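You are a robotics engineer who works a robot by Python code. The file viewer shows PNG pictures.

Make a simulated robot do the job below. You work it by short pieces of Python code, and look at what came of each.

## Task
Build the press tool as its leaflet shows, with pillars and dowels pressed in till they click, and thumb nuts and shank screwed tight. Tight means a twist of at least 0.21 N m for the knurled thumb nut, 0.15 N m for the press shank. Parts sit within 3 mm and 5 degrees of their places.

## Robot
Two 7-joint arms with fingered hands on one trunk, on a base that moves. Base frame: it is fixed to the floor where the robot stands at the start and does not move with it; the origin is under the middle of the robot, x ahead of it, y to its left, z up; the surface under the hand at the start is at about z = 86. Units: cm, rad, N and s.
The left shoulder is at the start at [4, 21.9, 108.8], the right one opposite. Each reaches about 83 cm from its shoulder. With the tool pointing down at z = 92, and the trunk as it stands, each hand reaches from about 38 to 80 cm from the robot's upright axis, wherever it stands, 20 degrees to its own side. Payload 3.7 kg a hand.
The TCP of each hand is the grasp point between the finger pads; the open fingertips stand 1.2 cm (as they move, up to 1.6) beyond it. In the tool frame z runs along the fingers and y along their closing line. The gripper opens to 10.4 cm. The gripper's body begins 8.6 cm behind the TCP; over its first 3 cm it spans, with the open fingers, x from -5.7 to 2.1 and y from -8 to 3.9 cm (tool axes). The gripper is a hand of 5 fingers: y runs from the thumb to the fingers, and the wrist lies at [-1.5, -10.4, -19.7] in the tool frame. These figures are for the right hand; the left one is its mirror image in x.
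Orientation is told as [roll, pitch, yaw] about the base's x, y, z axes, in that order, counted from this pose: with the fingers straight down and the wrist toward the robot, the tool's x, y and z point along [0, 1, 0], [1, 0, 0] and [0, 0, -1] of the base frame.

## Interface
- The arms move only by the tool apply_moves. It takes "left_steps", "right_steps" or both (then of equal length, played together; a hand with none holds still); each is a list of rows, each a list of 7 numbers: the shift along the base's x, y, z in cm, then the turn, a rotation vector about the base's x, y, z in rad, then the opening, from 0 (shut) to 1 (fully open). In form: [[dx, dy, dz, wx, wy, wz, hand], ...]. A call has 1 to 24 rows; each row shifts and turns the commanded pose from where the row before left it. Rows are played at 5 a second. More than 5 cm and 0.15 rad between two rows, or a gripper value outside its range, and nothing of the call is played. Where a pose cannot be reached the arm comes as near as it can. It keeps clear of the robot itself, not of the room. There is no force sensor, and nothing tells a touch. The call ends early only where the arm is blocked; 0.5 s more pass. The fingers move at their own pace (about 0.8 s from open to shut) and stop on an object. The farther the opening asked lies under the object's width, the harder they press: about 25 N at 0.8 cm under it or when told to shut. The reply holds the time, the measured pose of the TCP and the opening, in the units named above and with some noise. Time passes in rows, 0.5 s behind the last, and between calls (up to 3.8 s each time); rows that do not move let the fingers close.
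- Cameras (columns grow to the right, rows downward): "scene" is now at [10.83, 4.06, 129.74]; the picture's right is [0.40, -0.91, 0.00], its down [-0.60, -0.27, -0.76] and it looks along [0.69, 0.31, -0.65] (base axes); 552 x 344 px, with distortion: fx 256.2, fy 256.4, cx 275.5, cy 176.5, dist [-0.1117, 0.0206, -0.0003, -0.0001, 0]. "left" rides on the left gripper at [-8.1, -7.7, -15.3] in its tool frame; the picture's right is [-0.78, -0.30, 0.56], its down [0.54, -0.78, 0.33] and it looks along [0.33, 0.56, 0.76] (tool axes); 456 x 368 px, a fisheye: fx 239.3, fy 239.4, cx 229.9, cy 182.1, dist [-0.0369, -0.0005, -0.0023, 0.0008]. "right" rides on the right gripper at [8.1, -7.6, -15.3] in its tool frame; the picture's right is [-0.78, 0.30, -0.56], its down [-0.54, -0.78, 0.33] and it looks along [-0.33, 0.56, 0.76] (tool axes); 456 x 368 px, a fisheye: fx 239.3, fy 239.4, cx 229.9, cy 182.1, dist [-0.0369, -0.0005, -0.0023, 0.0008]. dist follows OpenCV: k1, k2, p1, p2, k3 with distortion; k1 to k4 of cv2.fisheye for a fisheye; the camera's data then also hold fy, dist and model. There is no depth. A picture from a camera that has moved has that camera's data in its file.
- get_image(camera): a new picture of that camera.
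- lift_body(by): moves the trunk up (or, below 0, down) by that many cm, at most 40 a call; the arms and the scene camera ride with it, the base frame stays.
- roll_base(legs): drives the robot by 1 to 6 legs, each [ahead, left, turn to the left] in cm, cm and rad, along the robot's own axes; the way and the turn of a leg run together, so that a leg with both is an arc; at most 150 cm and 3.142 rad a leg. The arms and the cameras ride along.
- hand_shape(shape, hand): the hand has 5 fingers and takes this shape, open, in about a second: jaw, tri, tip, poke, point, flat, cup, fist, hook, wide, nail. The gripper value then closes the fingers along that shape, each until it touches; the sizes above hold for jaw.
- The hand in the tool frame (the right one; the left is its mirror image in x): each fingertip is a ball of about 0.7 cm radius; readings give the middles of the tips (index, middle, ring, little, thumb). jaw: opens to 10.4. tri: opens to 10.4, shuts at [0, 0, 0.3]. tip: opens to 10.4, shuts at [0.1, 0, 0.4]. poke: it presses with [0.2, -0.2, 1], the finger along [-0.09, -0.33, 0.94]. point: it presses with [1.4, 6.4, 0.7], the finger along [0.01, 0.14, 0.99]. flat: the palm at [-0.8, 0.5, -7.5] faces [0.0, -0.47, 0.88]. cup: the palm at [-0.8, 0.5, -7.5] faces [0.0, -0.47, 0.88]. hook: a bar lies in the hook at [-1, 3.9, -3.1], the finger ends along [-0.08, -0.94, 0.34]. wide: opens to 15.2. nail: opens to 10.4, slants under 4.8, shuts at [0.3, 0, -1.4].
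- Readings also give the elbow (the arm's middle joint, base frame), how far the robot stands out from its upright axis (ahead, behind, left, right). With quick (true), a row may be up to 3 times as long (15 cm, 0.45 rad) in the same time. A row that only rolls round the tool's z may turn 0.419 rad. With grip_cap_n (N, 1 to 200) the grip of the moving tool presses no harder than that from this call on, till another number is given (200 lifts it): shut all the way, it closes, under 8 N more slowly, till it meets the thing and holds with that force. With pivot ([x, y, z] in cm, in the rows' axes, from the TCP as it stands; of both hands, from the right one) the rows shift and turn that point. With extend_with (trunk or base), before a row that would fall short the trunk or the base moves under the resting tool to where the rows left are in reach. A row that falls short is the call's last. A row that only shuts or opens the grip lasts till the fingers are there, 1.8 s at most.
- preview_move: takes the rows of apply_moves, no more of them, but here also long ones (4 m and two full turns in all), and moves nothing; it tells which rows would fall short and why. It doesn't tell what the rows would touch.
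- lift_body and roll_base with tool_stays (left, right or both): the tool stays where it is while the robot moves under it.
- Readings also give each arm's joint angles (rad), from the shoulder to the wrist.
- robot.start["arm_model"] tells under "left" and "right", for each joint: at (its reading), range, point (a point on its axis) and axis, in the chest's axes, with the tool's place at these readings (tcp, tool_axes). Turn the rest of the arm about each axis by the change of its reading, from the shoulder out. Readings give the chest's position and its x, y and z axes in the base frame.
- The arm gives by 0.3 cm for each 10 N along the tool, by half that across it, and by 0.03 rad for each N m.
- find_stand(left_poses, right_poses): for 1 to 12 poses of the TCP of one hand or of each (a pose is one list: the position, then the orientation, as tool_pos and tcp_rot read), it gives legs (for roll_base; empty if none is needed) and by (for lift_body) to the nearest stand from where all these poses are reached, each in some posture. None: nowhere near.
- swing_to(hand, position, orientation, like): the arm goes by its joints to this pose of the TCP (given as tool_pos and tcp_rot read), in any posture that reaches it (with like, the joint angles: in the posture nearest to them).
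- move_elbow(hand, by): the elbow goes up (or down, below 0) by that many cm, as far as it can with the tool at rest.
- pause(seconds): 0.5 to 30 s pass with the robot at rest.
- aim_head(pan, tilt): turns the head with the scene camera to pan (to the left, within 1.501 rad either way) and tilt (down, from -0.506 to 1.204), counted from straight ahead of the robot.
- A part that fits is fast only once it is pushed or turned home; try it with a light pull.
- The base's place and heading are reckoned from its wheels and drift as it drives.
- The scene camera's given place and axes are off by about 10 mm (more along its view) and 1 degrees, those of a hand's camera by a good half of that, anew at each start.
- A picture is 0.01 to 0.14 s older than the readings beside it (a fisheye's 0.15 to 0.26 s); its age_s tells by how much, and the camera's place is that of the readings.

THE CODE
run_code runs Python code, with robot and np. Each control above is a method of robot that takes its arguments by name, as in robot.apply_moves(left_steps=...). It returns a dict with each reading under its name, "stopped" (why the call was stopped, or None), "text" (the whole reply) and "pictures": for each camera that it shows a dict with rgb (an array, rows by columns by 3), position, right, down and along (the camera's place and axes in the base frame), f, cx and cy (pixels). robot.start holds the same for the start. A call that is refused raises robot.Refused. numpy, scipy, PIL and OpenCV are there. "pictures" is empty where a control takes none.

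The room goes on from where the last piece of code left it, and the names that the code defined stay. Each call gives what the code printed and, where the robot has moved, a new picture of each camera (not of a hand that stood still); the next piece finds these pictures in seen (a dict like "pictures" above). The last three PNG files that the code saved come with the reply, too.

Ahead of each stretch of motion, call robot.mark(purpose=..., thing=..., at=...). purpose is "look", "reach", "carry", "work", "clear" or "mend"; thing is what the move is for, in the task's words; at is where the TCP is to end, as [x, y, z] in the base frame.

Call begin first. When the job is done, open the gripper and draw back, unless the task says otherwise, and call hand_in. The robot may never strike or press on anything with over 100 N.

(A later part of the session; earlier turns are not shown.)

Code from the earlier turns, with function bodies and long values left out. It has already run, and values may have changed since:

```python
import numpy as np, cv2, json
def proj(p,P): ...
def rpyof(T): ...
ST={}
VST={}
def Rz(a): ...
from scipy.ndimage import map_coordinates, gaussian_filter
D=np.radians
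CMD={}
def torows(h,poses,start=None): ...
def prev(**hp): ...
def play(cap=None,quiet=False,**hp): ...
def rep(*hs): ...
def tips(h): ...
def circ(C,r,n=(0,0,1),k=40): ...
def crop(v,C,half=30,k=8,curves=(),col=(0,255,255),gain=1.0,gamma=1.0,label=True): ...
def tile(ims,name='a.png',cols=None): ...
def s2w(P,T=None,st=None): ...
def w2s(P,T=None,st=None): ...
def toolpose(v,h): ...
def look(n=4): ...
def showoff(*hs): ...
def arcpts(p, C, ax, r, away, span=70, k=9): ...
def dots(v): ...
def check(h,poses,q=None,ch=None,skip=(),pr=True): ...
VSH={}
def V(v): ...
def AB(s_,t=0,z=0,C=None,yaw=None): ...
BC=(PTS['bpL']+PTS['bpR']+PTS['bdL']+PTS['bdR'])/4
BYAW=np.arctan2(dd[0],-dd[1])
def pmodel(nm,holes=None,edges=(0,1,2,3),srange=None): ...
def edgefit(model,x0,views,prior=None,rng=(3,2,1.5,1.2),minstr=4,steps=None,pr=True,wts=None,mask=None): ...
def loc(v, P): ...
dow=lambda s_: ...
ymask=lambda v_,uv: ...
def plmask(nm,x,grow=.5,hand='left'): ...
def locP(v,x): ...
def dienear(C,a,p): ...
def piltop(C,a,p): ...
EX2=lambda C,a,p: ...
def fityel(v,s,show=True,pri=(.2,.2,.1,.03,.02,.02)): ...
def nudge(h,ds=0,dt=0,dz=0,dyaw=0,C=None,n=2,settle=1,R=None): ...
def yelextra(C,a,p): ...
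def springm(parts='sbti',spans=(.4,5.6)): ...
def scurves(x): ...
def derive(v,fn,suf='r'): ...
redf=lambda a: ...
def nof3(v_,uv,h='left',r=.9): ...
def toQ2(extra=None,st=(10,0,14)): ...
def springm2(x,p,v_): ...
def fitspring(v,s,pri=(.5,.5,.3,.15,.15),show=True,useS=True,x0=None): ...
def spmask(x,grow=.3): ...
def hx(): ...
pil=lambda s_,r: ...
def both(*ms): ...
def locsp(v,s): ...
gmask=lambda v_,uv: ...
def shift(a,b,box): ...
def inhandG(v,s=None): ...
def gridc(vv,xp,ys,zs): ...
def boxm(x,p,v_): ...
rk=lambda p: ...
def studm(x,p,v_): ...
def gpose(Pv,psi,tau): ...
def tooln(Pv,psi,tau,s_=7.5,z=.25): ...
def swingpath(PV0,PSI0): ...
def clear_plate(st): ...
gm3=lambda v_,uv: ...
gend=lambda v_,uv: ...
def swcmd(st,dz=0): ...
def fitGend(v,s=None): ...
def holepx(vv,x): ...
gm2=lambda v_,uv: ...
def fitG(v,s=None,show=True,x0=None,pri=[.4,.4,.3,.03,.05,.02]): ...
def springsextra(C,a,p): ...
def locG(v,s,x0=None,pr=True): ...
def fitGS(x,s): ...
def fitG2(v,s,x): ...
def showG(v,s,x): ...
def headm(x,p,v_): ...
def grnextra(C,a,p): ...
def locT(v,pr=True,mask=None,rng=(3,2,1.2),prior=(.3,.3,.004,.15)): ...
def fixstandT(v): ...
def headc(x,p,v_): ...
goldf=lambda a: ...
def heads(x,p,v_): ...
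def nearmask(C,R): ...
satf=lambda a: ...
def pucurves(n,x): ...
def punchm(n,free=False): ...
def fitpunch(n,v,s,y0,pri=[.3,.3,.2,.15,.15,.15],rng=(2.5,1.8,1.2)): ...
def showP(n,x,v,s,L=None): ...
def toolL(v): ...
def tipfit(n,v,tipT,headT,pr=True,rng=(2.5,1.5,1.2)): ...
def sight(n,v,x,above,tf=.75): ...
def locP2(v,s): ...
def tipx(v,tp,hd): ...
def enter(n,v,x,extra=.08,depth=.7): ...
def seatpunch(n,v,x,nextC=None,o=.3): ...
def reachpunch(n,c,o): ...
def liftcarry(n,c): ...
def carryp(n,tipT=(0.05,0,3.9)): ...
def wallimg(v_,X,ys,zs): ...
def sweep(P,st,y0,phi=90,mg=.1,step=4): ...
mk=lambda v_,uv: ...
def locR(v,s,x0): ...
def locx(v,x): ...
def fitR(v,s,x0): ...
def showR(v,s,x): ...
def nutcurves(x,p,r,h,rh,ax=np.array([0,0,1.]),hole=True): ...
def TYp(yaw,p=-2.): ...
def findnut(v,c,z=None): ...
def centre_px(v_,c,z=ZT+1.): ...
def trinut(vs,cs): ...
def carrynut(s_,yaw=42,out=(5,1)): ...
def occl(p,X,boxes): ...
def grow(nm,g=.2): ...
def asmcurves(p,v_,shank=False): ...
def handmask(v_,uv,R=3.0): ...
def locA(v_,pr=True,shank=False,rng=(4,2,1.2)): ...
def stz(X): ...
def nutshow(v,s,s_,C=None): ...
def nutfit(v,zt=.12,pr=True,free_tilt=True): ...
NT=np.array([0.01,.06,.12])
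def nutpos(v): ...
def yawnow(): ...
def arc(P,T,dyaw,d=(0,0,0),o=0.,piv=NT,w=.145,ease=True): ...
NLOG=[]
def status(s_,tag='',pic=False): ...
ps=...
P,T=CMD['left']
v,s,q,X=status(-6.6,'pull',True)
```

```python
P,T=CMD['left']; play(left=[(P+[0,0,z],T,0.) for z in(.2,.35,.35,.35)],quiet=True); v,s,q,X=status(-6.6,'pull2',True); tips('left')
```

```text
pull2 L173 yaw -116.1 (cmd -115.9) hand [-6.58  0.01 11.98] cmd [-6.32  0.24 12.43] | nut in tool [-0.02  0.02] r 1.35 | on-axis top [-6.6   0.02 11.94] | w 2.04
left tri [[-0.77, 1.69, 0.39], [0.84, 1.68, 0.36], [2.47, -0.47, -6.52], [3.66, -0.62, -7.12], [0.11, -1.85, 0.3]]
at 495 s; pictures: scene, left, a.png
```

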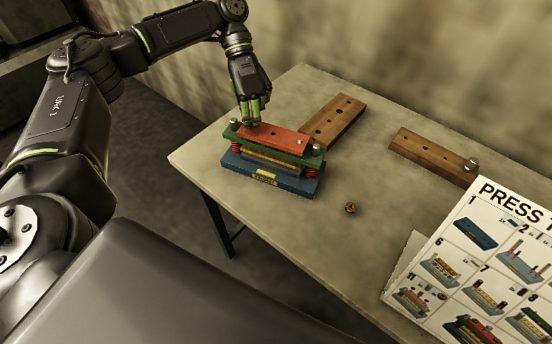

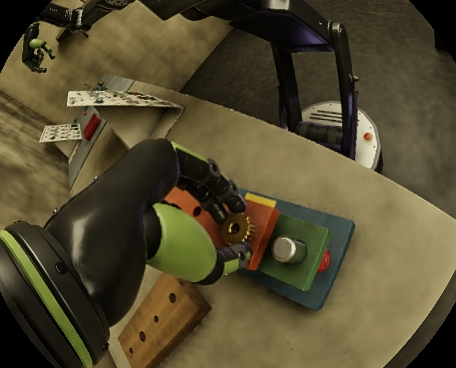

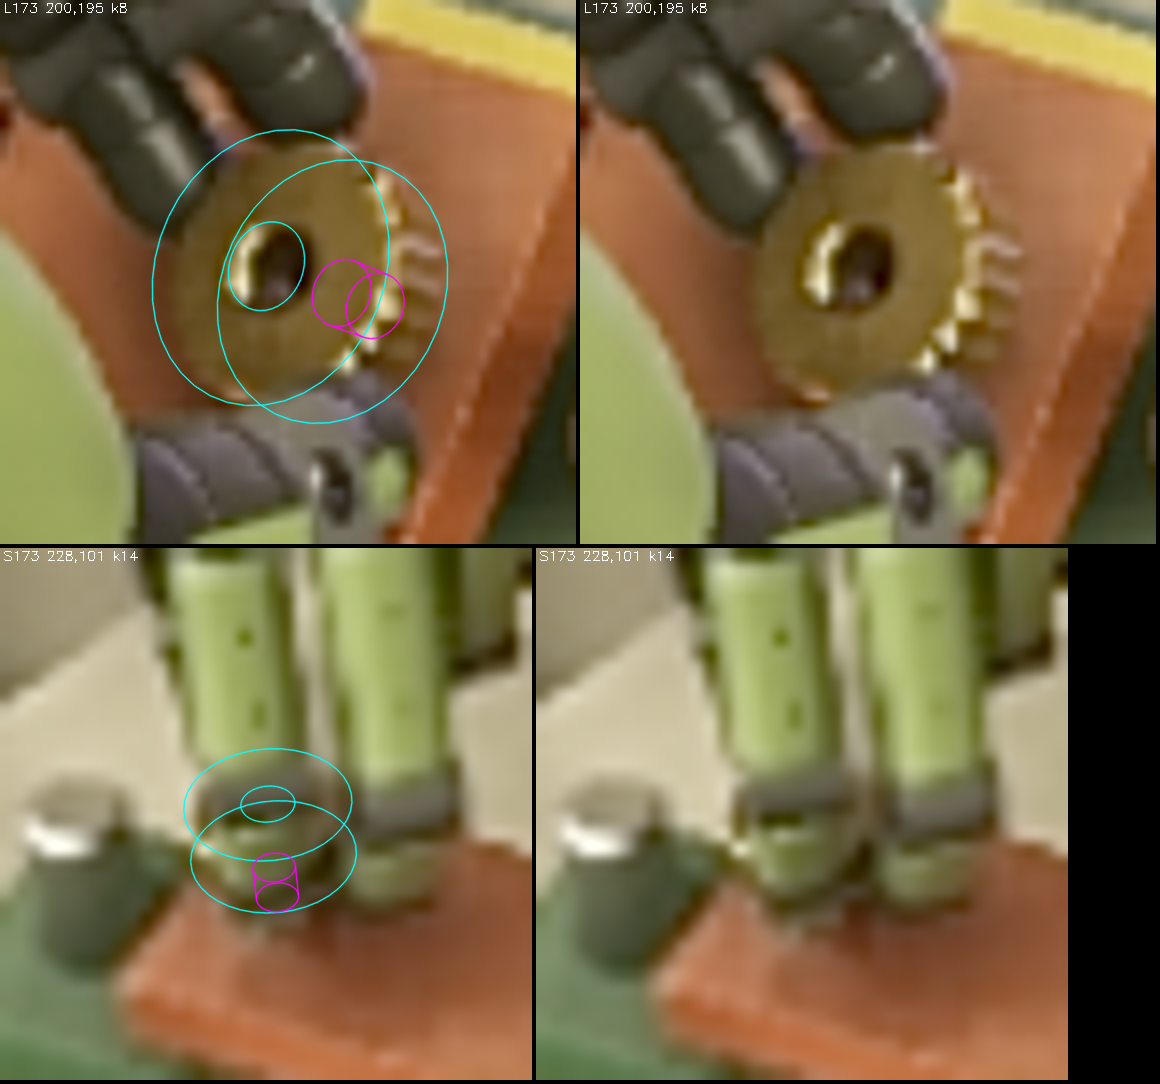

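```python
def nutz(v,s_,z0,pr=False):
    def m(y,p,v_):
        C=AB(s_+y[1],y[2],y[0]); d=(p['position']-C)*[1,1,0]; d/=np.linalg.norm(d); up=np.array([0,0,1.])
        return [arcpts(p,C-up*.1,up,1.39,-d,75,21),arcpts(p,C-up*.08,up,1.33,d,60,17)]
    best=None
    for dz in(-.3,0,.3):
        y=edgefit(m,[z0+dz,0,0],[v],prior=[1,.02,.02],rng=(2,1.5,1.2),mask=mk,pr=False); a,n,w=edgefit.tg[v]
        uv=np.vstack([proj(V(v),c) for c in m(y,V(v),v)]); sc=(w*np.exp(-((uv-a)*n).sum(1)**2/.5)).sum()
        if best is None or sc>best[0]: best=(sc,y)
    return best[1]
print([(v_,nutz(v_,-6.6,11.65).round(2)) for v_ in('L166','L169','L170','L171','L172','L173')])
YA,YB=45.,-120.
def handcmd(s_,z,yaw):
    T=TYp(yaw); P,T=w2s(AB(s_,0,z)+COFF-T@NT,T); return P,T
COFF=AB(.24,.2,.3)-BC
def windback(s_,zg,o=.37,lift=.6,cap=12,y1=None):
    """open, turn back anticlockwise, sink to zg and close"""
    P,T=CMD['left']; y0=yawnow(); y1=YA if y1 is None else y1; z0=stz(s2w(P+T@NT))[2]-.3; zh=max(z0,zg+lift)
    ps=[(P,T,o)]; n=int(np.ceil(D(y1-y0)/.145))+1; pr=np.ones(n); pr[[0,-1]]=.5; u=np.cumsum(pr)/pr.sum()
    for i,f in enumerate(u):
        z=z0+(zh-z0)*min(1,(i+1)/2) if i<n-3 else zh+(zg-zh)*(i-n+4)/3
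        ps.append(handcmd(s_,z,y0+(y1-y0)*f)+(o,))
    return ps+[ps[-1][:2]+(0.,)]
def turn(s_,z0,z1,y0=None,y1=None,w=.145):
    y0=YA if y0 is None else y0; y1=YB if y1 is None else y1; n=int(np.ceil(D(y0-y1)/w))+1; pr=np.ones(n); pr[[0,-1]]=.5; u=np.cumsum(pr)/pr.sum()
    return [handcmd(s_,z0+(z1-z0)*f,y0+(y1-y0)*f)+(0.,) for f in u]
ps=windback(-6.6,11.38); p2=turn(-6.6,11.38,11.33); check('left',ps+p2,skip=('studL',)); print(len(ps),len(p2))
play(left=ps,cap=12,quiet=True); v,s,q,X=status(-6.6,'grip',True); tips('left'); print(nutz(v,-6.6,11.65))
```

```text
[('L166', array([11.72,  0.  ,  0.03])), ('L169', array([11.66,  0.  ,  0.01])), ('L170', array([11.79, -0.03,  0.02])), ('L171', array([11.72, -0.  , -0.01])), ('L172', array([11.68, -0.  ,  0.  ])), ('L173', array([11.69, -0.  , -0.  ]))]
left 44 rows; clear: leaf 28.8(cam,21), pilL 4.6(hand,21) | margin 0.19 j6 | end q [ 1.52  0.84 -1.54  1.2   2.18 -1.81 -1.91] phi 89 elb [ 21.  49. 120.] miss 0.0
23 21
grip L174 yaw 44.7 (cmd 45.0) hand [-6.56  0.08 11.37] cmd [-6.36  0.2  11.68] | nut in tool [0.05 0.2 ] r 1.45 | on-axis top [-6.55  0.15 11.52] | w 2.12
left tri [[-0.91, 1.62, 0.39], [0.89, 1.83, 0.37], [2.52, -0.73, -5.71], [3.55, -0.78, -6.36], [-0.01, -1.9, 0.35]]
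[11.79 -0.    0.02]
at 502 s; pictures: scene, left, a.png
```

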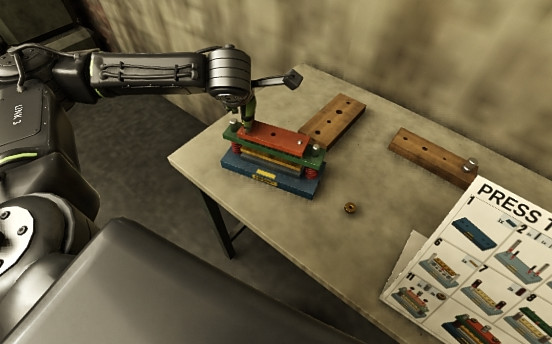

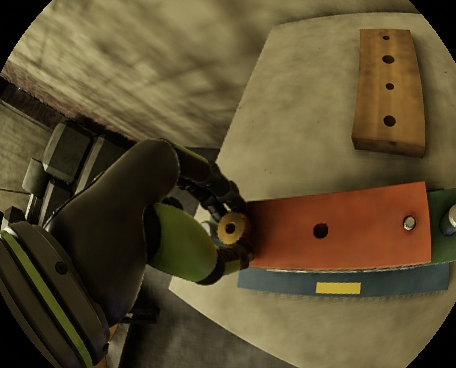

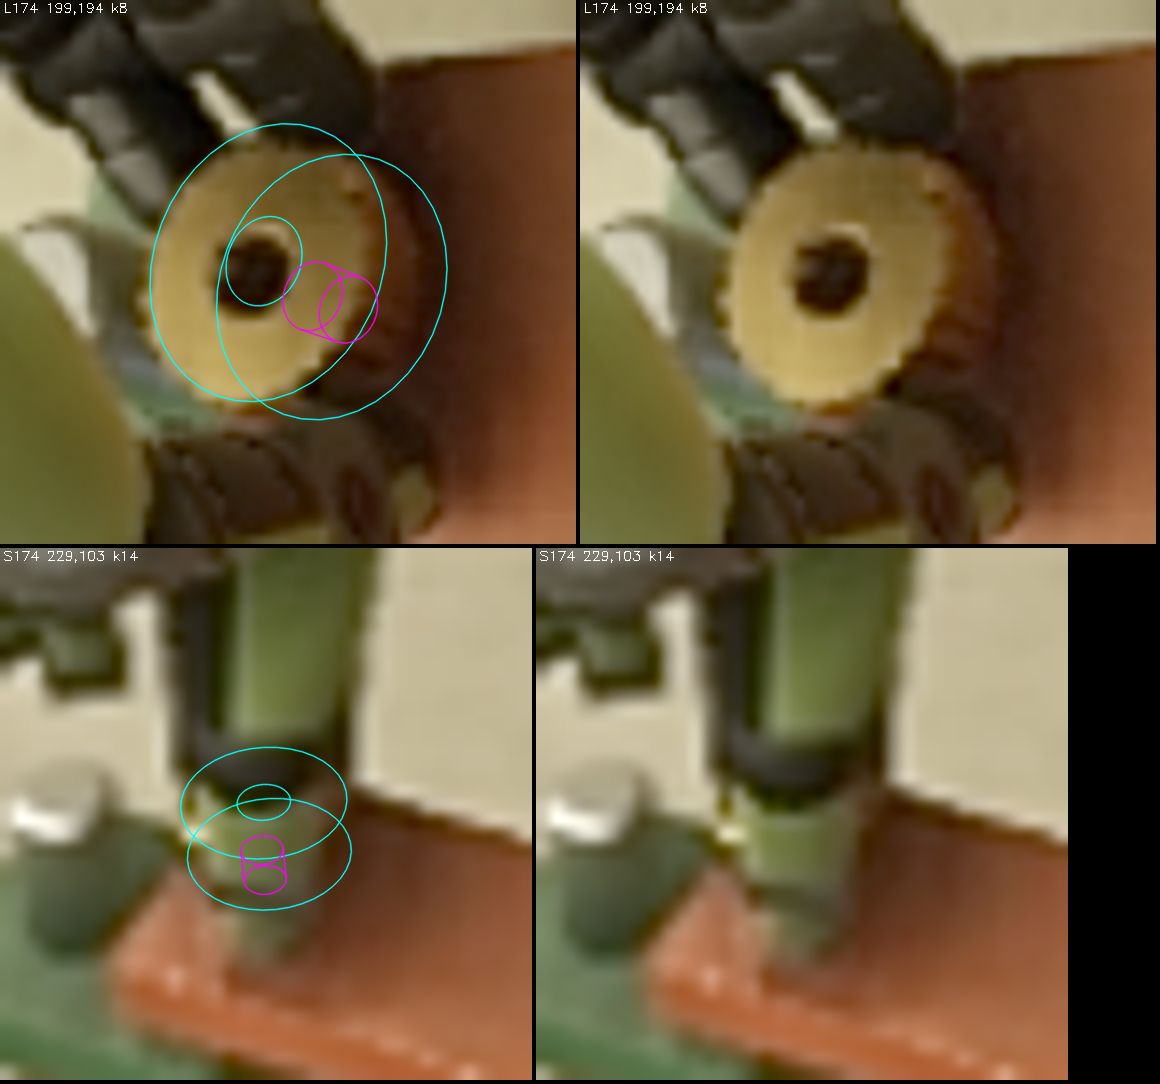

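```python
NZ=[11.7]
def status(s_,tag='',pic=False):
    k=look(); v='L%d'%k; s='S%d'%k; x=locA(v,pr=False); q=nutpos(v); Pl,Tl=toolL(v); y=nutz(v,s_,NZ[-1]); NZ.append(y[0])
    cm=stz(s2w(CMD['left'][0]+CMD['left'][1]@NT)); yw=np.degrees(rpyof(Tl)[2]); ft=np.array(ST['left_fingertips'])[[0,1,4]]
    print('%s %s t%.0f yaw %.2f (cmd %.1f) hand %s cmd %s | nut top %.2f | w %.2f tips %s'%(tag,v,ST['t'],yw,yawnow(),q.round(2),cm.round(2),y[0],ST['left_grip_width'],ft.tolist()))
    NLOG.append((v,yw,q,cm,y))
    if pic: locA(s,pr=False); nutshow(v,s,s_,AB(s_,0,y[0]))
    return v,s,q,y[0]
p2=turn(-6.6,11.38,11.3); play(left=p2+p2[-1:],quiet=True); v,s,q,z=status(-6.6,'stroke2',True)
```

```text
stroke2 L175 t507 yaw -120.33 (cmd -120.0) hand [-6.62 -0.03 11.57] cmd [-6.36  0.2  11.6 ] | nut top 11.76 | w 1.97 tips [[-0.84, 1.6, 0.49], [0.89, 1.73, 0.37], [-0.01, -1.9, 0.35]]
at 507 s; pictures: scene, left, a.png
```

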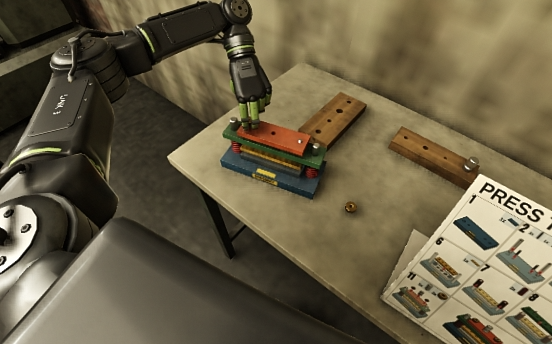

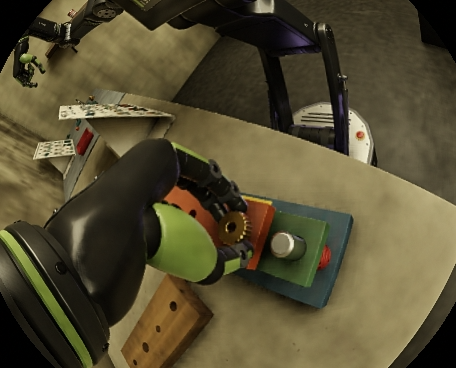

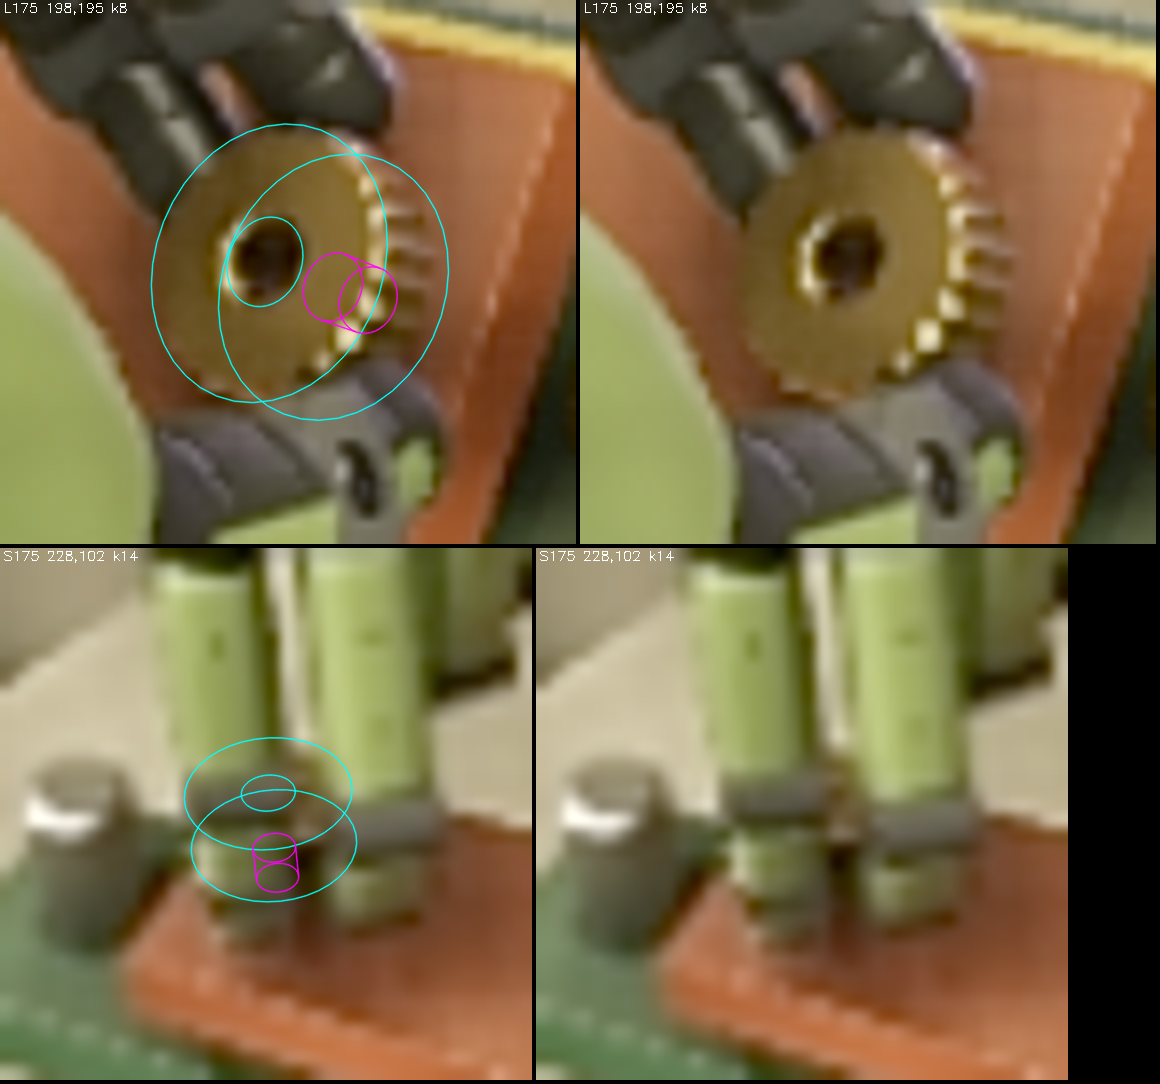

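```python
XRF=np.r_[AB(0,.02,9.9),BYAW+D(.32),0,0]
def locRed(v_,shank=False,pr=False):
    locA(v_,pr=False,shank=shank); d,a,c=VSH[v_]; p=V(v_); cs=pmodel('red',holes=[] if shank else [1])(XRF,p,v_)
    x=edgefit(lambda x,p,vv:[(c_-BC)@Rz(x[2]).T+BC+[x[0],x[1],0] for c_ in cs],np.zeros(3),[v_],prior=(.2,.2,.003),rng=(1.5,1.2),minstr=6,pr=False,mask=lambda v_,uv:handmask(v_,uv,2.6))
    if pr: print(v_,'red shift',stz(BC+np.r_[x[:2],0])[:2].round(2),'%.2f'%np.degrees(x[2]),edgefit.sd[:2].round(3),'dz %.2f'%d[2],end=' ')
    VSH[v_]=(d+Rz(a)@np.r_[x[:2],0],a+x[2],c)
ims=[]
for v_ in('L166','L174','L169','L170','L171','L172','L173','L175'):
    locRed(v_,pr=True); y=nutz(v_,-6.6,11.7); print(y.round(2))
    ims.append(crop(v_,AB(-6.6,0,11.2),(22,22),10,lambda p:[circ(AB(-6.6,0,y[0]),1.33),circ(AB(-6.6,0,y[0]),.5)]+dots(v_),gamma=.55))
tile(ims,cols=4)
```

```text
L166 red shift [ 0.01 -0.  ] 0.04 [0.01 0.01] dz 0.18 [11.76 -0.    0.03]
L174 red shift [ 0.01 -0.  ] 0.19 [0.01 0.01] dz 0.12 [11.86  0.01  0.02]
L169 red shift [0.02 0.  ] 0.04 [0.01 0.01] dz 0.04 [11.7   0.02  0.01]
L170 red shift [0.04 0.01] 0.09 [0.01 0.01] dz 0.02 [11.92  0.02  0.  ]
L171 red shift [ 0.08 -0.01] -0.10 [0.01 0.01] dz -0.03 [11.59 -0.   -0.01]
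L172 red shift [0.08 0.02] 0.04 [0.02 0.01] dz 0.04 [11.58 -0.   -0.01]
L173 red shift [0.09 0.  ] 0.08 [0.01 0.01] dz 0.10 [11.59 -0.    0.  ]
L175 red shift [ 0.11 -0.01] 0.04 [0.02 0.01] dz -0.07 [11.56 -0.   -0.  ]
at 507 s; pictures: a.png
```

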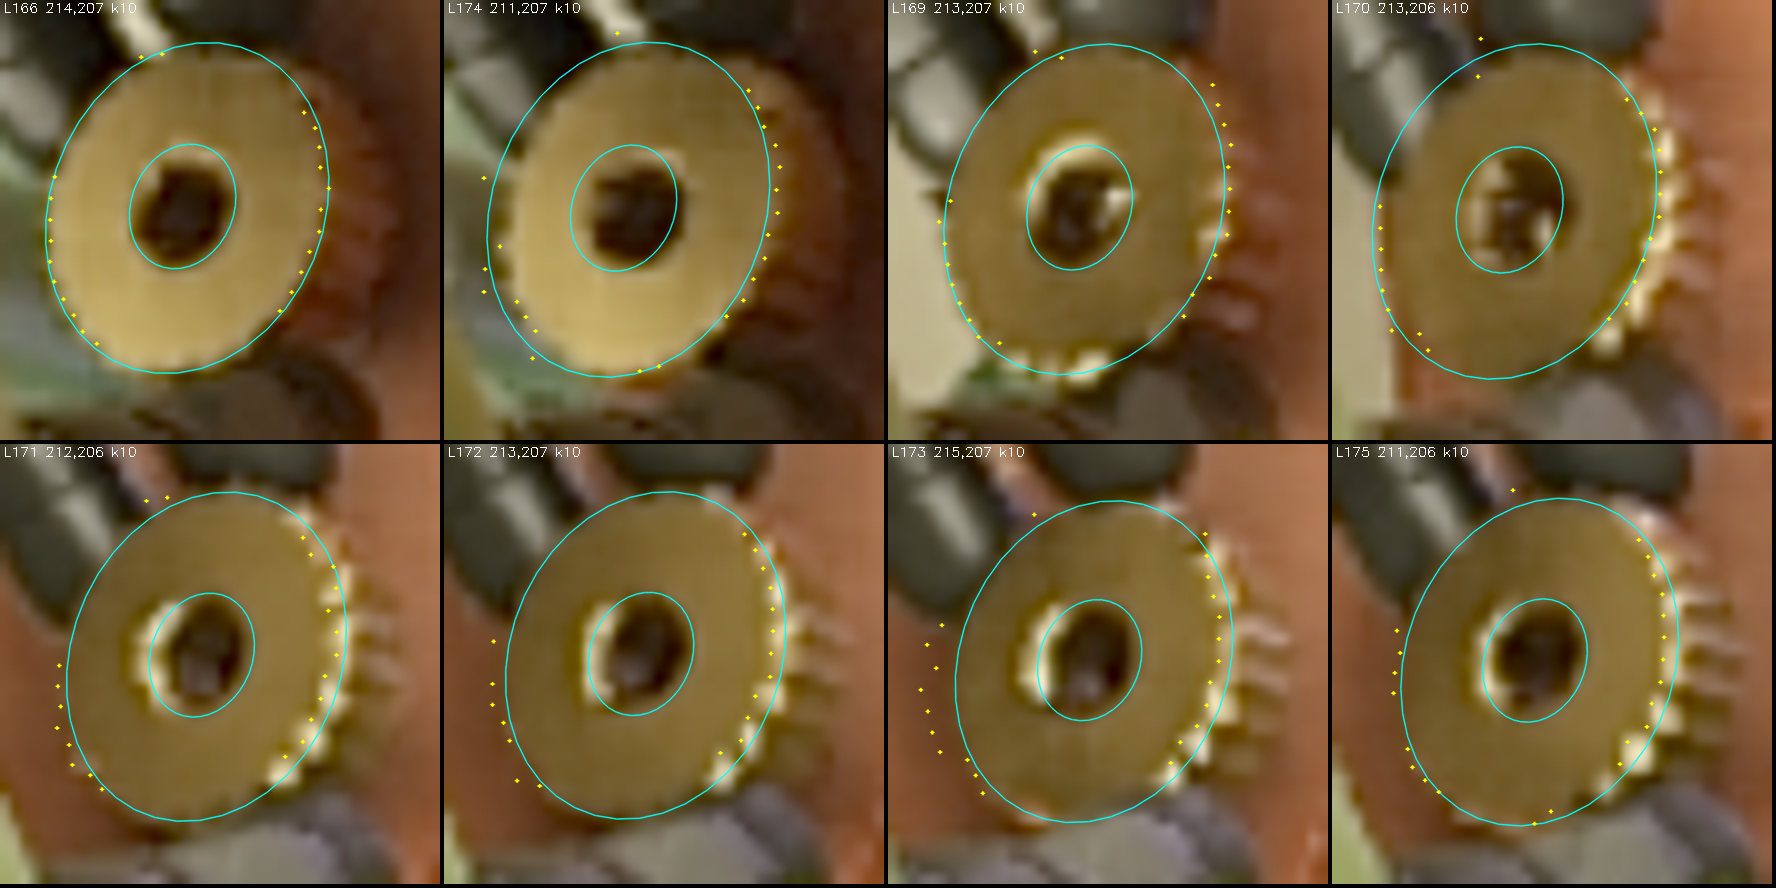

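```python
def ortho(v_,s_,z,R=1.25,st=.04):
    g=np.arange(-R,R+1e-6,st); S_,T_=np.meshgrid(g,g); X=AB(s_,0,z)+S_.ravel()[:,None]*(AB(1)-BC)+T_.ravel()[:,None]*(AB(0,1)-BC); uv=proj(V(v_),X); im=np.asarray(V(v_)['rgb'],float)
    return np.stack([map_coordinates(im[...,c],[uv[:,1],uv[:,0]],order=3) for c in range(3)],-1).reshape(len(g),len(g),3),np.hypot(S_,T_)
def dzmatch(ref,zref,v_,s_,R=1.55,rng=(-.8,.4)):
    A,rr=ortho(ref,s_,zref,R,.06); m=rr<R; f=lambda I:(lambda J:(J-J.mean(0))/J.std())(np.log(np.maximum(I[m],1)+10)); a=f(A)
    zs=zref+np.arange(rng[0],rng[1],.02); c=np.array([(a*f(ortho(v_,s_,z,R,.06)[0])).mean() for z in zs]); return round(zs[c.argmax()],2),round(c.max(),2)
print('start views',dzmatch('L166',11.76,'L174',-6.6),' end views',[dzmatch('L171',11.66,v_,-6.6) for v_ in('L172','L173','L175')])
def cycle(s_,zg,refs,cap=12,dz=.08,pic=False):
    play(left=windback(s_,zg),cap=cap,quiet=True); v,s,q,z=status(s_,'grip'); locRed(v); print('   height',dzmatch(refs[0],refs[1],v,s_))
    p2=turn(s_,zg,zg-dz); play(left=p2+p2[-1:],quiet=True); v2,s,q,z=status(s_,'end',pic); locRed(v2); print('   height',dzmatch(refs[2],refs[3],v2,s_)); return v,v2
REFS=('L166',11.76,'L171',11.66)
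va,vb=cycle(-6.6,11.38,REFS,pic=True)
```

```text
start views (np.float64(11.68), np.float64(0.6))  end views [(np.float64(11.66), np.float64(0.45)), (np.float64(11.68), np.float64(0.41)), (np.float64(11.62), np.float64(0.35))]
grip L176 t514 yaw 44.76 (cmd 45.0) hand [-6.59 -0.04 11.43] cmd [-6.36  0.2  11.68] | nut top 11.70 | w 2.17 tips [[-0.91, 1.7, 0.37], [0.89, 1.73, 0.37], [-0.03, -1.81, 0.17]]
   height (np.float64(11.66), np.float64(0.65))
end L177 t519 yaw -119.38 (cmd -120.0) hand [-6.62 -0.04 11.59] cmd [-6.36  0.2  11.6 ] | nut top 11.61 | w 2.04 tips [[-0.93, 1.58, 0.38], [0.89, 1.73, 0.37], [0.13, -1.78, 0.24]]
   height (np.float64(11.54), np.float64(0.44))
at 519 s; pictures: scene, a.png
```

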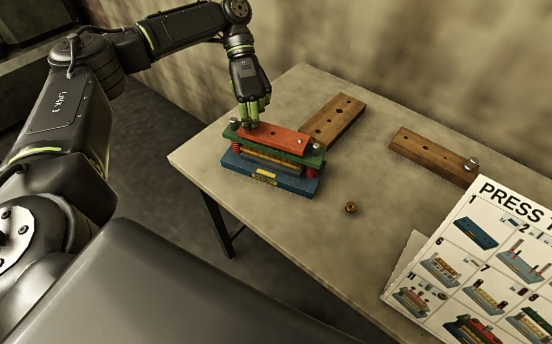

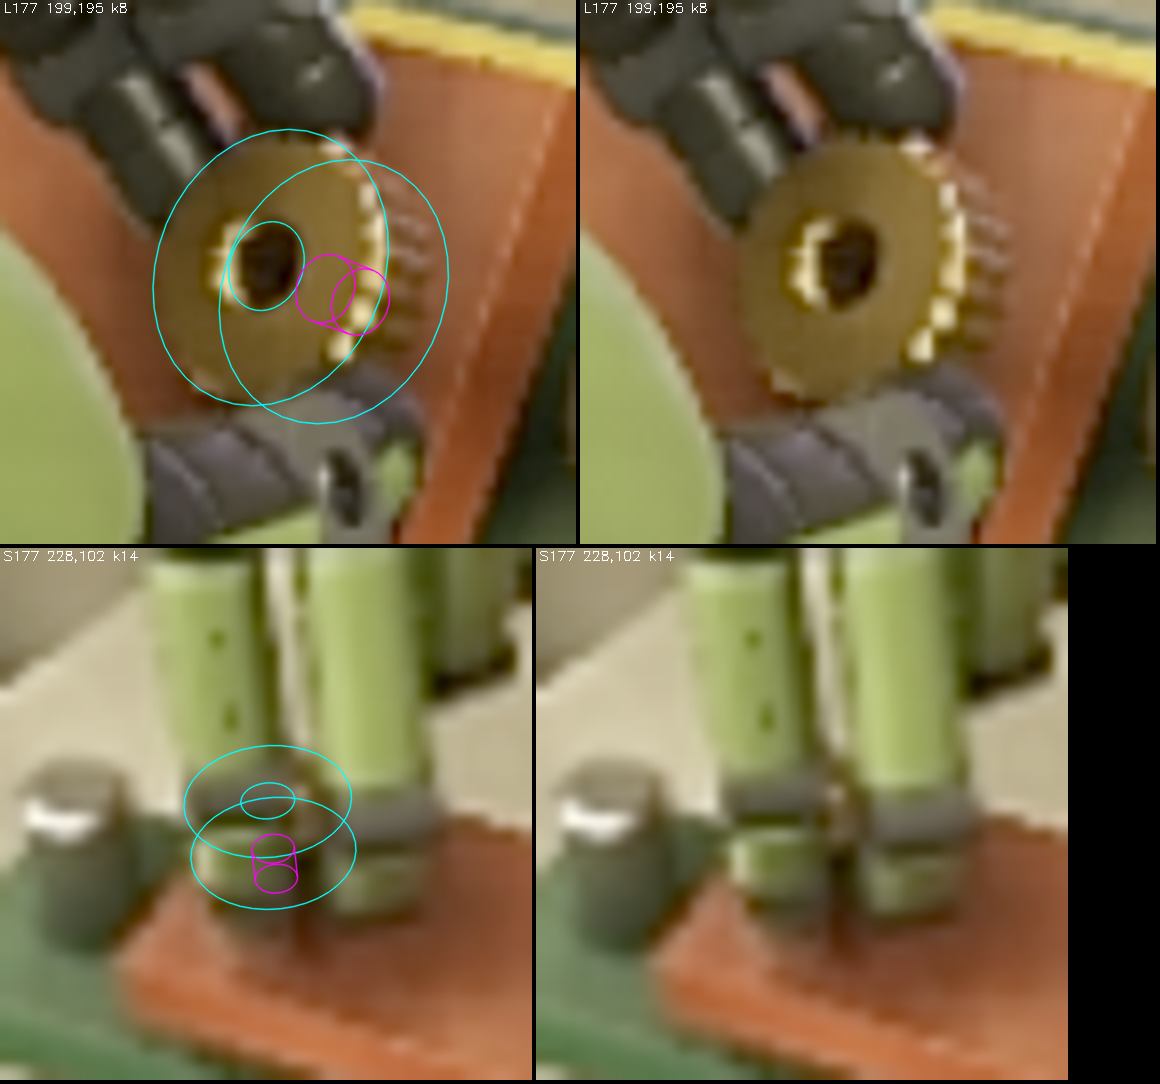

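```python
for zg in(11.3,11.27,11.25):
    va,vb=cycle(-6.6,zg,REFS,dz=.05,pic=True)
```

```text
grip L178 t526 yaw 44.80 (cmd 45.0) hand [-6.61  0.03 11.48] cmd [-6.36  0.2  11.6 ] | nut top 11.58 | w 2.17 tips [[-0.84, 1.71, 0.39], [0.89, 1.73, 0.37], [0.04, -1.97, 0.29]]
   height (np.float64(11.6), np.float64(0.65))
end L179 t530 yaw -119.30 (cmd -120.0) hand [-6.58 -0.09 11.59] cmd [-6.36  0.2  11.55] | nut top 11.61 | w 1.94 tips [[-0.99, 1.64, 0.37], [0.95, 1.6, 0.44], [0.02, -1.85, 0.22]]
   height (np.float64(11.5), np.float64(0.41))
grip L180 t537 yaw 44.65 (cmd 45.0) hand [-6.54 -0.02 11.49] cmd [-6.36  0.2  11.57] | nut top 11.53 | w 2.21 tips [[-0.92, 1.75, 0.41], [0.88, 1.66, 0.39], [-0.11, -1.8, 0.17]]
   height (np.float64(11.56), np.float64(0.65))
end L181 t542 yaw -119.04 (cmd -120.0) hand [-6.69 -0.09 11.49] cmd [-6.36  0.2  11.52] | nut top 11.42 | w 2.13 tips [[-0.88, 1.6, 0.47], [0.88, 1.66, 0.39], [0.03, -1.79, 0.2]]
   height (np.float64(11.4), np.float64(0.37))
grip L182 t548 yaw 44.81 (cmd 45.0) hand [-6.74  0.01 11.48] cmd [-6.36  0.2  11.55] | nut top 11.38 | w 2.16 tips [[-0.91, 1.67, 0.42], [0.8, 1.63, 0.47], [0.0, -1.86, 0.27]]
   height (np.float64(11.5), np.float64(0.6))
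end L183 t553 yaw -120.44 (cmd -120.0) hand [-6.51 -0.   11.62] cmd [-6.36  0.2  11.5 ] | nut top 11.47 | w 2.14 tips [[-0.91, 1.67, 0.42], [0.89, 1.62, 0.33], [-0.04, -1.93, 0.26]]
   height (np.float64(11.38), np.float64(0.44))
at 553 s; pictures: scene, a.png
```

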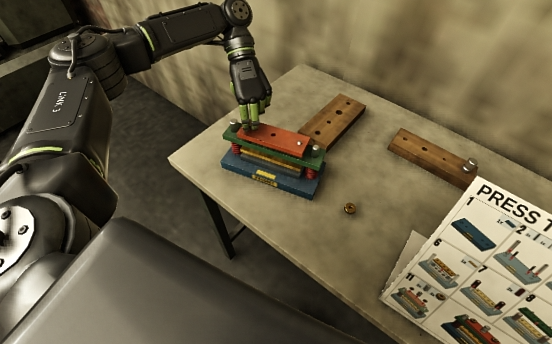

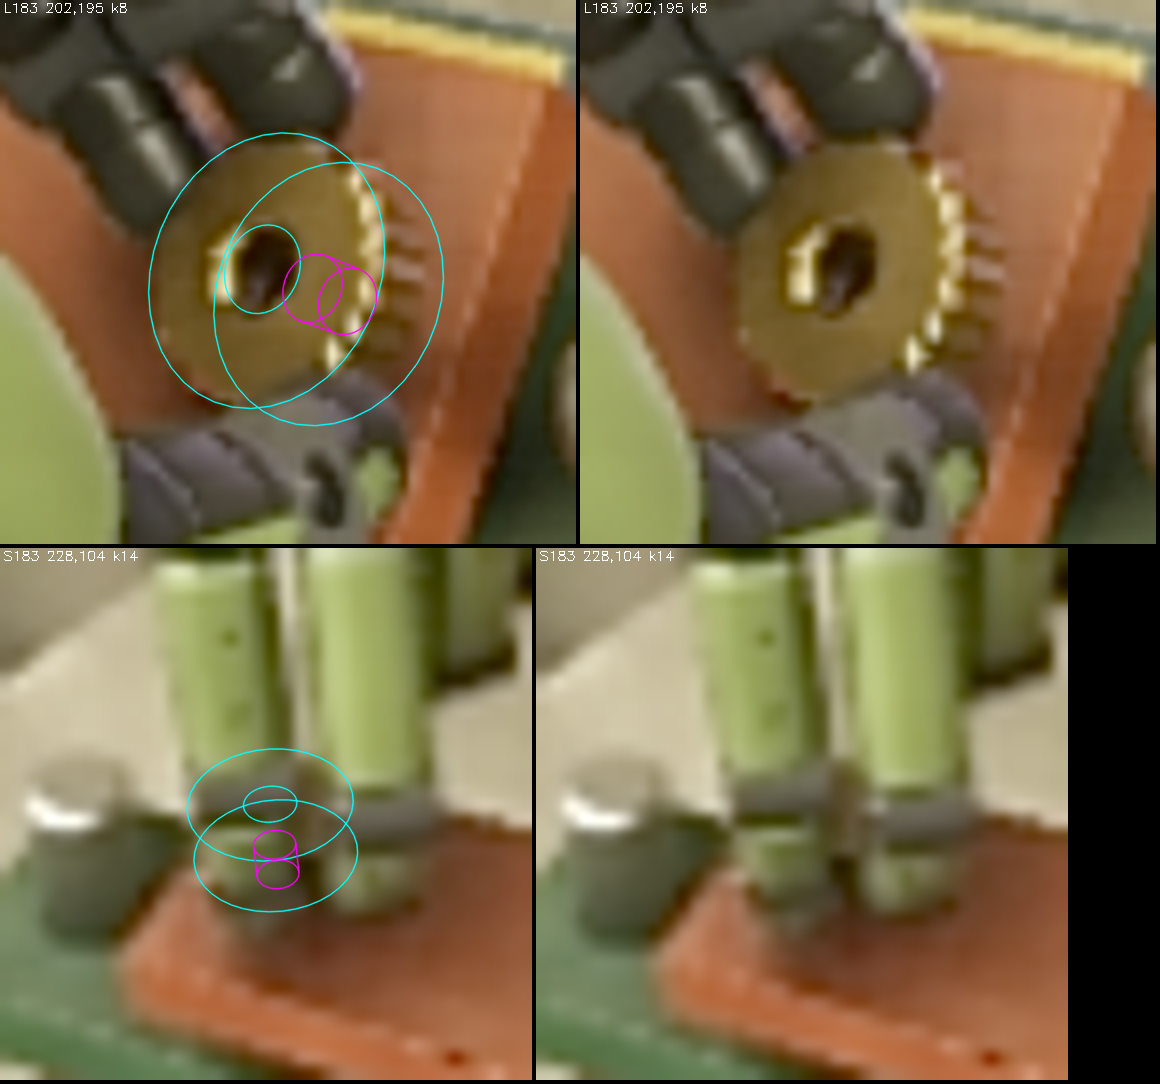

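```python
print([k_ for k_ in VST['L183'] if k_.startswith('left')])
for v_,yw,q,cm,y in NLOG:
    st=VST[v_]; print(v_,'yaw %.0f'%yw,'cmd z %.2f'%(cm[2]+.12),'reading %.2f'%(st['left_tool_pos'][2]-BC[2]),'cam %.2f'%(toolpose(v_,'left')[0][2]-BC[2]),'loc %.2f'%(q[2]+.12),'chest',st['chest position'][2])
def fingers(v_,s_):
    P,T=toolpose(v_,'left'); P=loc(v_,P); p=V(s_); out=[]
    for i in(0,1,4):
        C=P+T@np.array(VST[v_]['left_fingertips'][i]); out+=[circ(C,.7,C-p['position']),(np.array([[C[0],C[1],BC[2]+9.9]]),(255,0,255))]
    return out
ims=[]
for k_ in(169,170,183,182):
    locA('S%d'%k_,pr=False); ims.append(crop('S%d'%k_,AB(-6.6,0,10.6),(20,16),14,fingers('L%d'%k_,'S%d'%k_),gamma=.6))
tile(ims,cols=2)
```

```text
['left_tool_pos', 'left_tcp_rot', 'left_grip_width', 'left_shape', 'left_fingertips', 'left_joint angles', 'left_elbow', "left joints allow a turn about the tool's z of"]
Traceback (most recent call last):
  File "code267", line 2, in <module>
    for v_,yw,q,cm,y in NLOG:
        ^^^^^^^^^^^^
ValueError: too many values to unpack (expected 5)
at 553 s; pictures: none, as the robot has not moved
```

```python
for v_,yw,q,cm,*_ in NLOG:
    st=VST[v_]; print(v_,'yaw %.0f'%yw,'cmd z %.2f'%(cm[2]+.12),'reading %.2f'%(st['left_tool_pos'][2]-BC[2]),'cam %.2f'%(toolpose(v_,'left')[0][2]-BC[2]),'loc %.2f'%(q[2]+.12),'chest',st['chest position'][2])
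def fingers(v_,s_):
    P,T=toolpose(v_,'left'); P=loc(v_,P); p=V(s_); out=[]
    for i in(0,1,4):
        C=P+T@np.array(VST[v_]['left_fingertips'][i]); out+=[circ(C,.7,C-p['position']),(np.array([[C[0],C[1],BC[2]+9.9]]),(255,0,255))]
    return out
ims=[]
for k_ in(169,170,183,182):
    locA('S%d'%k_,pr=False); ims.append(crop('S%d'%k_,AB(-6.6,0,10.6),(20,16),14,fingers('L%d'%k_,'S%d'%k_),gamma=.6))
tile(ims,cols=2)
```

```text
L168 yaw 42 cmd z 11.89 reading 11.99 cam 11.90 loc 11.72 chest 120.95
L169 yaw -7 cmd z 11.77 reading 11.95 cam 11.72 loc 11.67 chest 121.23
L170 yaw -62 cmd z 11.71 reading 11.88 cam 11.62 loc 11.59 chest 121.2
L171 yaw -116 cmd z 11.65 reading 11.85 cam 11.58 loc 11.62 chest 121.08
L172 yaw -116 cmd z 12.20 reading 12.02 cam 11.77 loc 11.71 chest 120.96
L173 yaw -116 cmd z 12.55 reading 12.26 cam 12.21 loc 12.10 chest 120.96
L174 yaw 45 cmd z 11.80 reading 11.65 cam 11.61 loc 11.49 chest 121.13
L175 yaw -120 cmd z 11.72 reading 11.84 cam 11.56 loc 11.69 chest 120.85
L176 yaw 45 cmd z 11.80 reading 11.90 cam 11.65 loc 11.55 chest 121.2
L177 yaw -119 cmd z 11.72 reading 11.82 cam 11.70 loc 11.71 chest 120.77
L178 yaw 45 cmd z 11.72 reading 11.92 cam 11.73 loc 11.60 chest 121.11
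L179 yaw -119 cmd z 11.67 reading 11.96 cam 11.69 loc 11.71 chest 121.15
L180 yaw 45 cmd z 11.69 reading 11.91 cam 11.71 loc 11.61 chest 121.17
L181 yaw -119 cmd z 11.64 reading 11.80 cam 11.61 loc 11.61 chest 121.0
L182 yaw 45 cmd z 11.67 reading 11.84 cam 11.70 loc 11.60 chest 120.98
L183 yaw -120 cmd z 11.62 reading 11.88 cam 11.74 loc 11.74 chest 121.32
at 553 s; pictures: a.png
```

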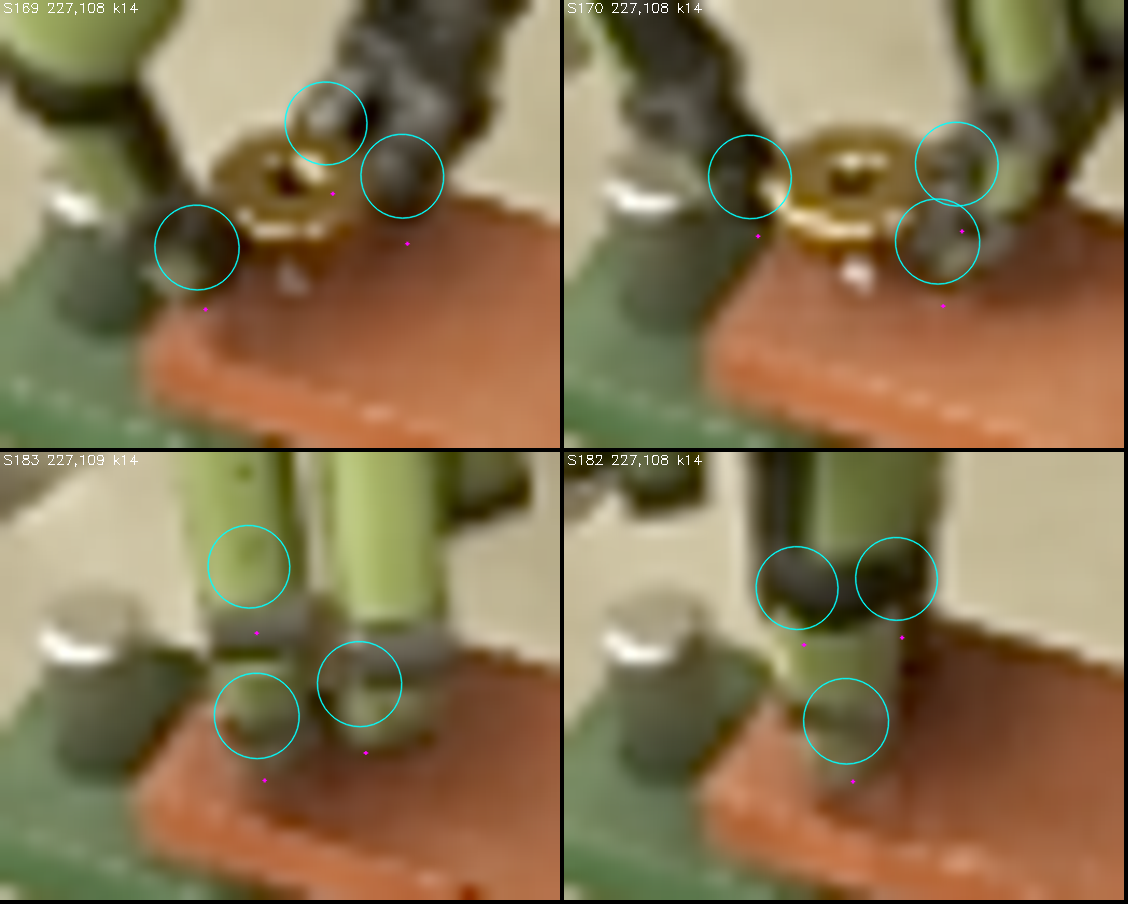

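```python
for zg in(11.0,10.97,10.95):
    va,vb=cycle(-6.6,zg,REFS,dz=.05,pic=True)
```

```text
grip L184 t560 yaw 44.57 (cmd 45.0) hand [-6.63  0.01 11.25] cmd [-6.36  0.2  11.3 ] | nut top 11.45 | w 1.86 tips [[-0.92, 1.56, 0.46], [0.89, 1.62, 0.33], [0.0, -1.87, 0.22]]
   height (np.float64(11.42), np.float64(0.66))
end L185 t565 yaw -120.36 (cmd -120.0) hand [-6.54 -0.03 11.37] cmd [-6.36  0.2  11.25] | nut top 11.53 | w 1.85 tips [[-0.94, 1.56, 0.4], [0.89, 1.62, 0.33], [0.01, -1.79, 0.33]]
   height (np.float64(11.34), np.float64(0.36))
grip L186 t572 yaw 44.75 (cmd 45.0) hand [-6.52  0.03 11.37] cmd [-6.36  0.2  11.27] | nut top 11.37 | w 2.16 tips [[-0.91, 1.65, 0.45], [0.91, 1.85, 0.41], [0.01, -1.79, 0.33]]
   height (np.float64(11.36), np.float64(0.62))
end L187 t576 yaw -118.54 (cmd -120.0) hand [-6.59 -0.06 11.32] cmd [-6.36  0.2  11.22] | nut top 11.29 | w 1.92 tips [[-0.93, 1.61, 0.38], [0.75, 1.76, 0.41], [0.01, -1.79, 0.33]]
   height (np.float64(11.22), np.float64(0.37))
grip L188 t583 yaw 44.73 (cmd 45.0) hand [-6.61 -0.07 11.35] cmd [-6.36  0.2  11.25] | nut top 11.35 | w 1.92 tips [[-0.99, 1.65, 0.4], [0.75, 1.76, 0.41], [0.01, -1.79, 0.33]]
   height (np.float64(11.34), np.float64(0.65))
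end L189 t588 yaw -120.00 (cmd -120.0) hand [-6.62  0.01 11.43] cmd [-6.36  0.2  11.2 ] | nut top 11.29 | w 1.91 tips [[-0.93, 1.6, 0.4], [0.91, 1.7, 0.36], [0.01, -1.79, 0.33]]
   height (np.float64(11.2), np.float64(0.36))
at 588 s; pictures: scene, a.png
```

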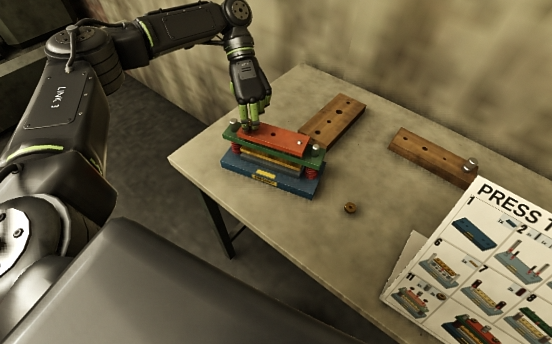

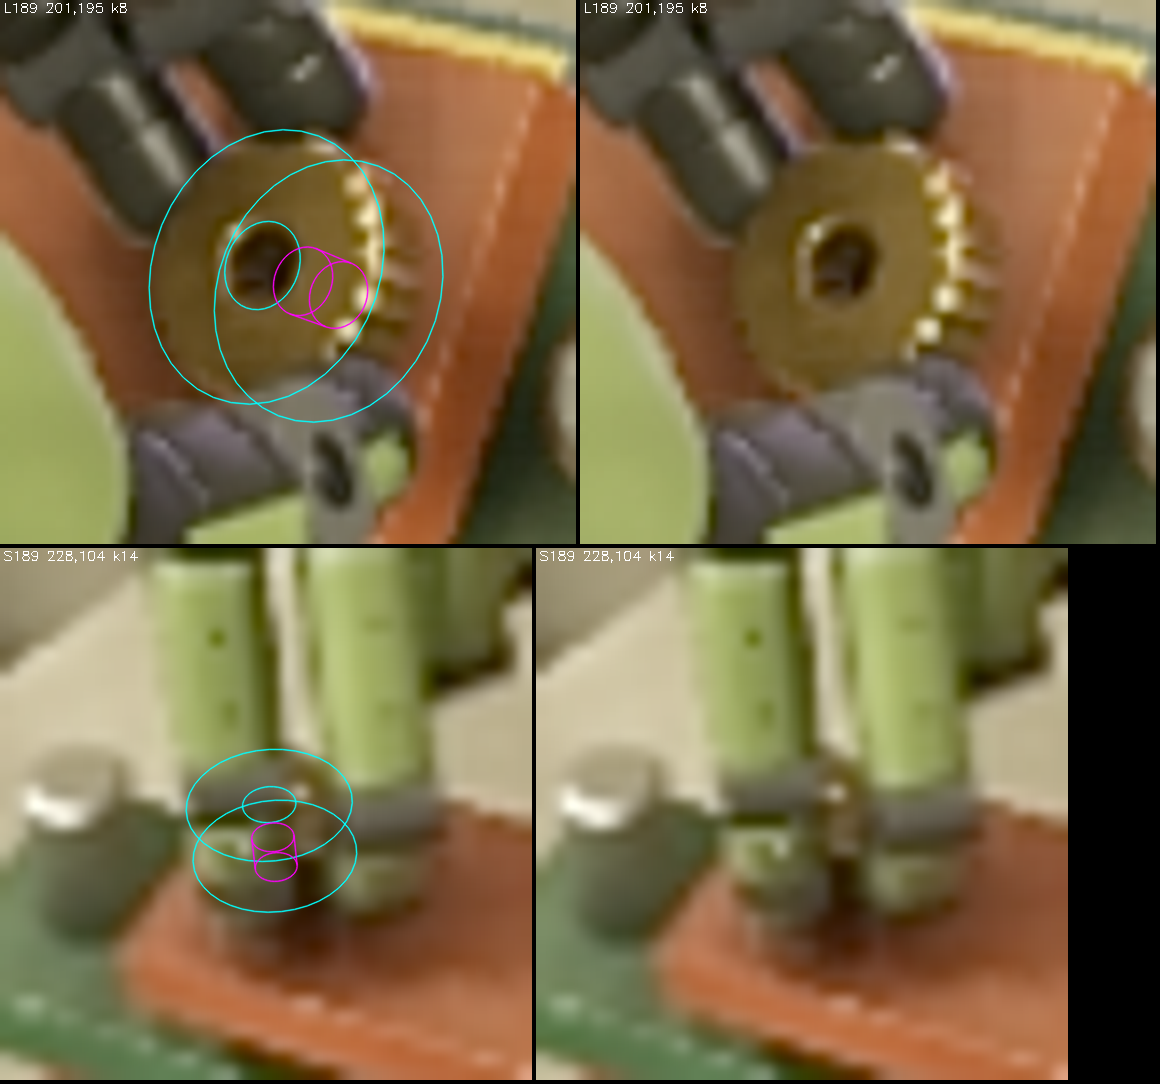

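```python
ps=windback(-6.6,10.9); play(left=ps[:-1]+ps[-2:-1],quiet=True); v,s,q,z=status(-6.6,'open',True); locRed(v); print('   height',dzmatch('L166',11.76,v,-6.6)); showoff('left'); rep('left')
```

```text
open L190 t594 yaw 44.78 (cmd 45.0) hand [-6.55 -0.02 11.34] cmd [-6.36  0.2  11.2 ] | nut top 11.29 | w 3.75 tips [[-0.89, 2.64, 0.4], [0.87, 2.74, 0.38], [0.0, -2.66, 0.27]]
   height (np.float64(11.26), np.float64(0.54))
left cam-derived [42.89 39.6  99.92] [-0.08 -2.25 45.86] minus cmd [-0.21  0.17  0.18] [ 0.13 -0.23 -0.02]
t593.9 left [42.9, 39.48, 100.27] rpy [-0.17 -2.18 45.61] err [-0.2   0.05  0.53] [ 0.01 -0.25 -0.27] w 3.75 elb [13.08, 52.7, 124.01] q [1.78, 1.09, -1.87, 2.19, 0.89, -1.49, 1.72] chestz 121.14
at 594 s; pictures: scene, left, a.png
```

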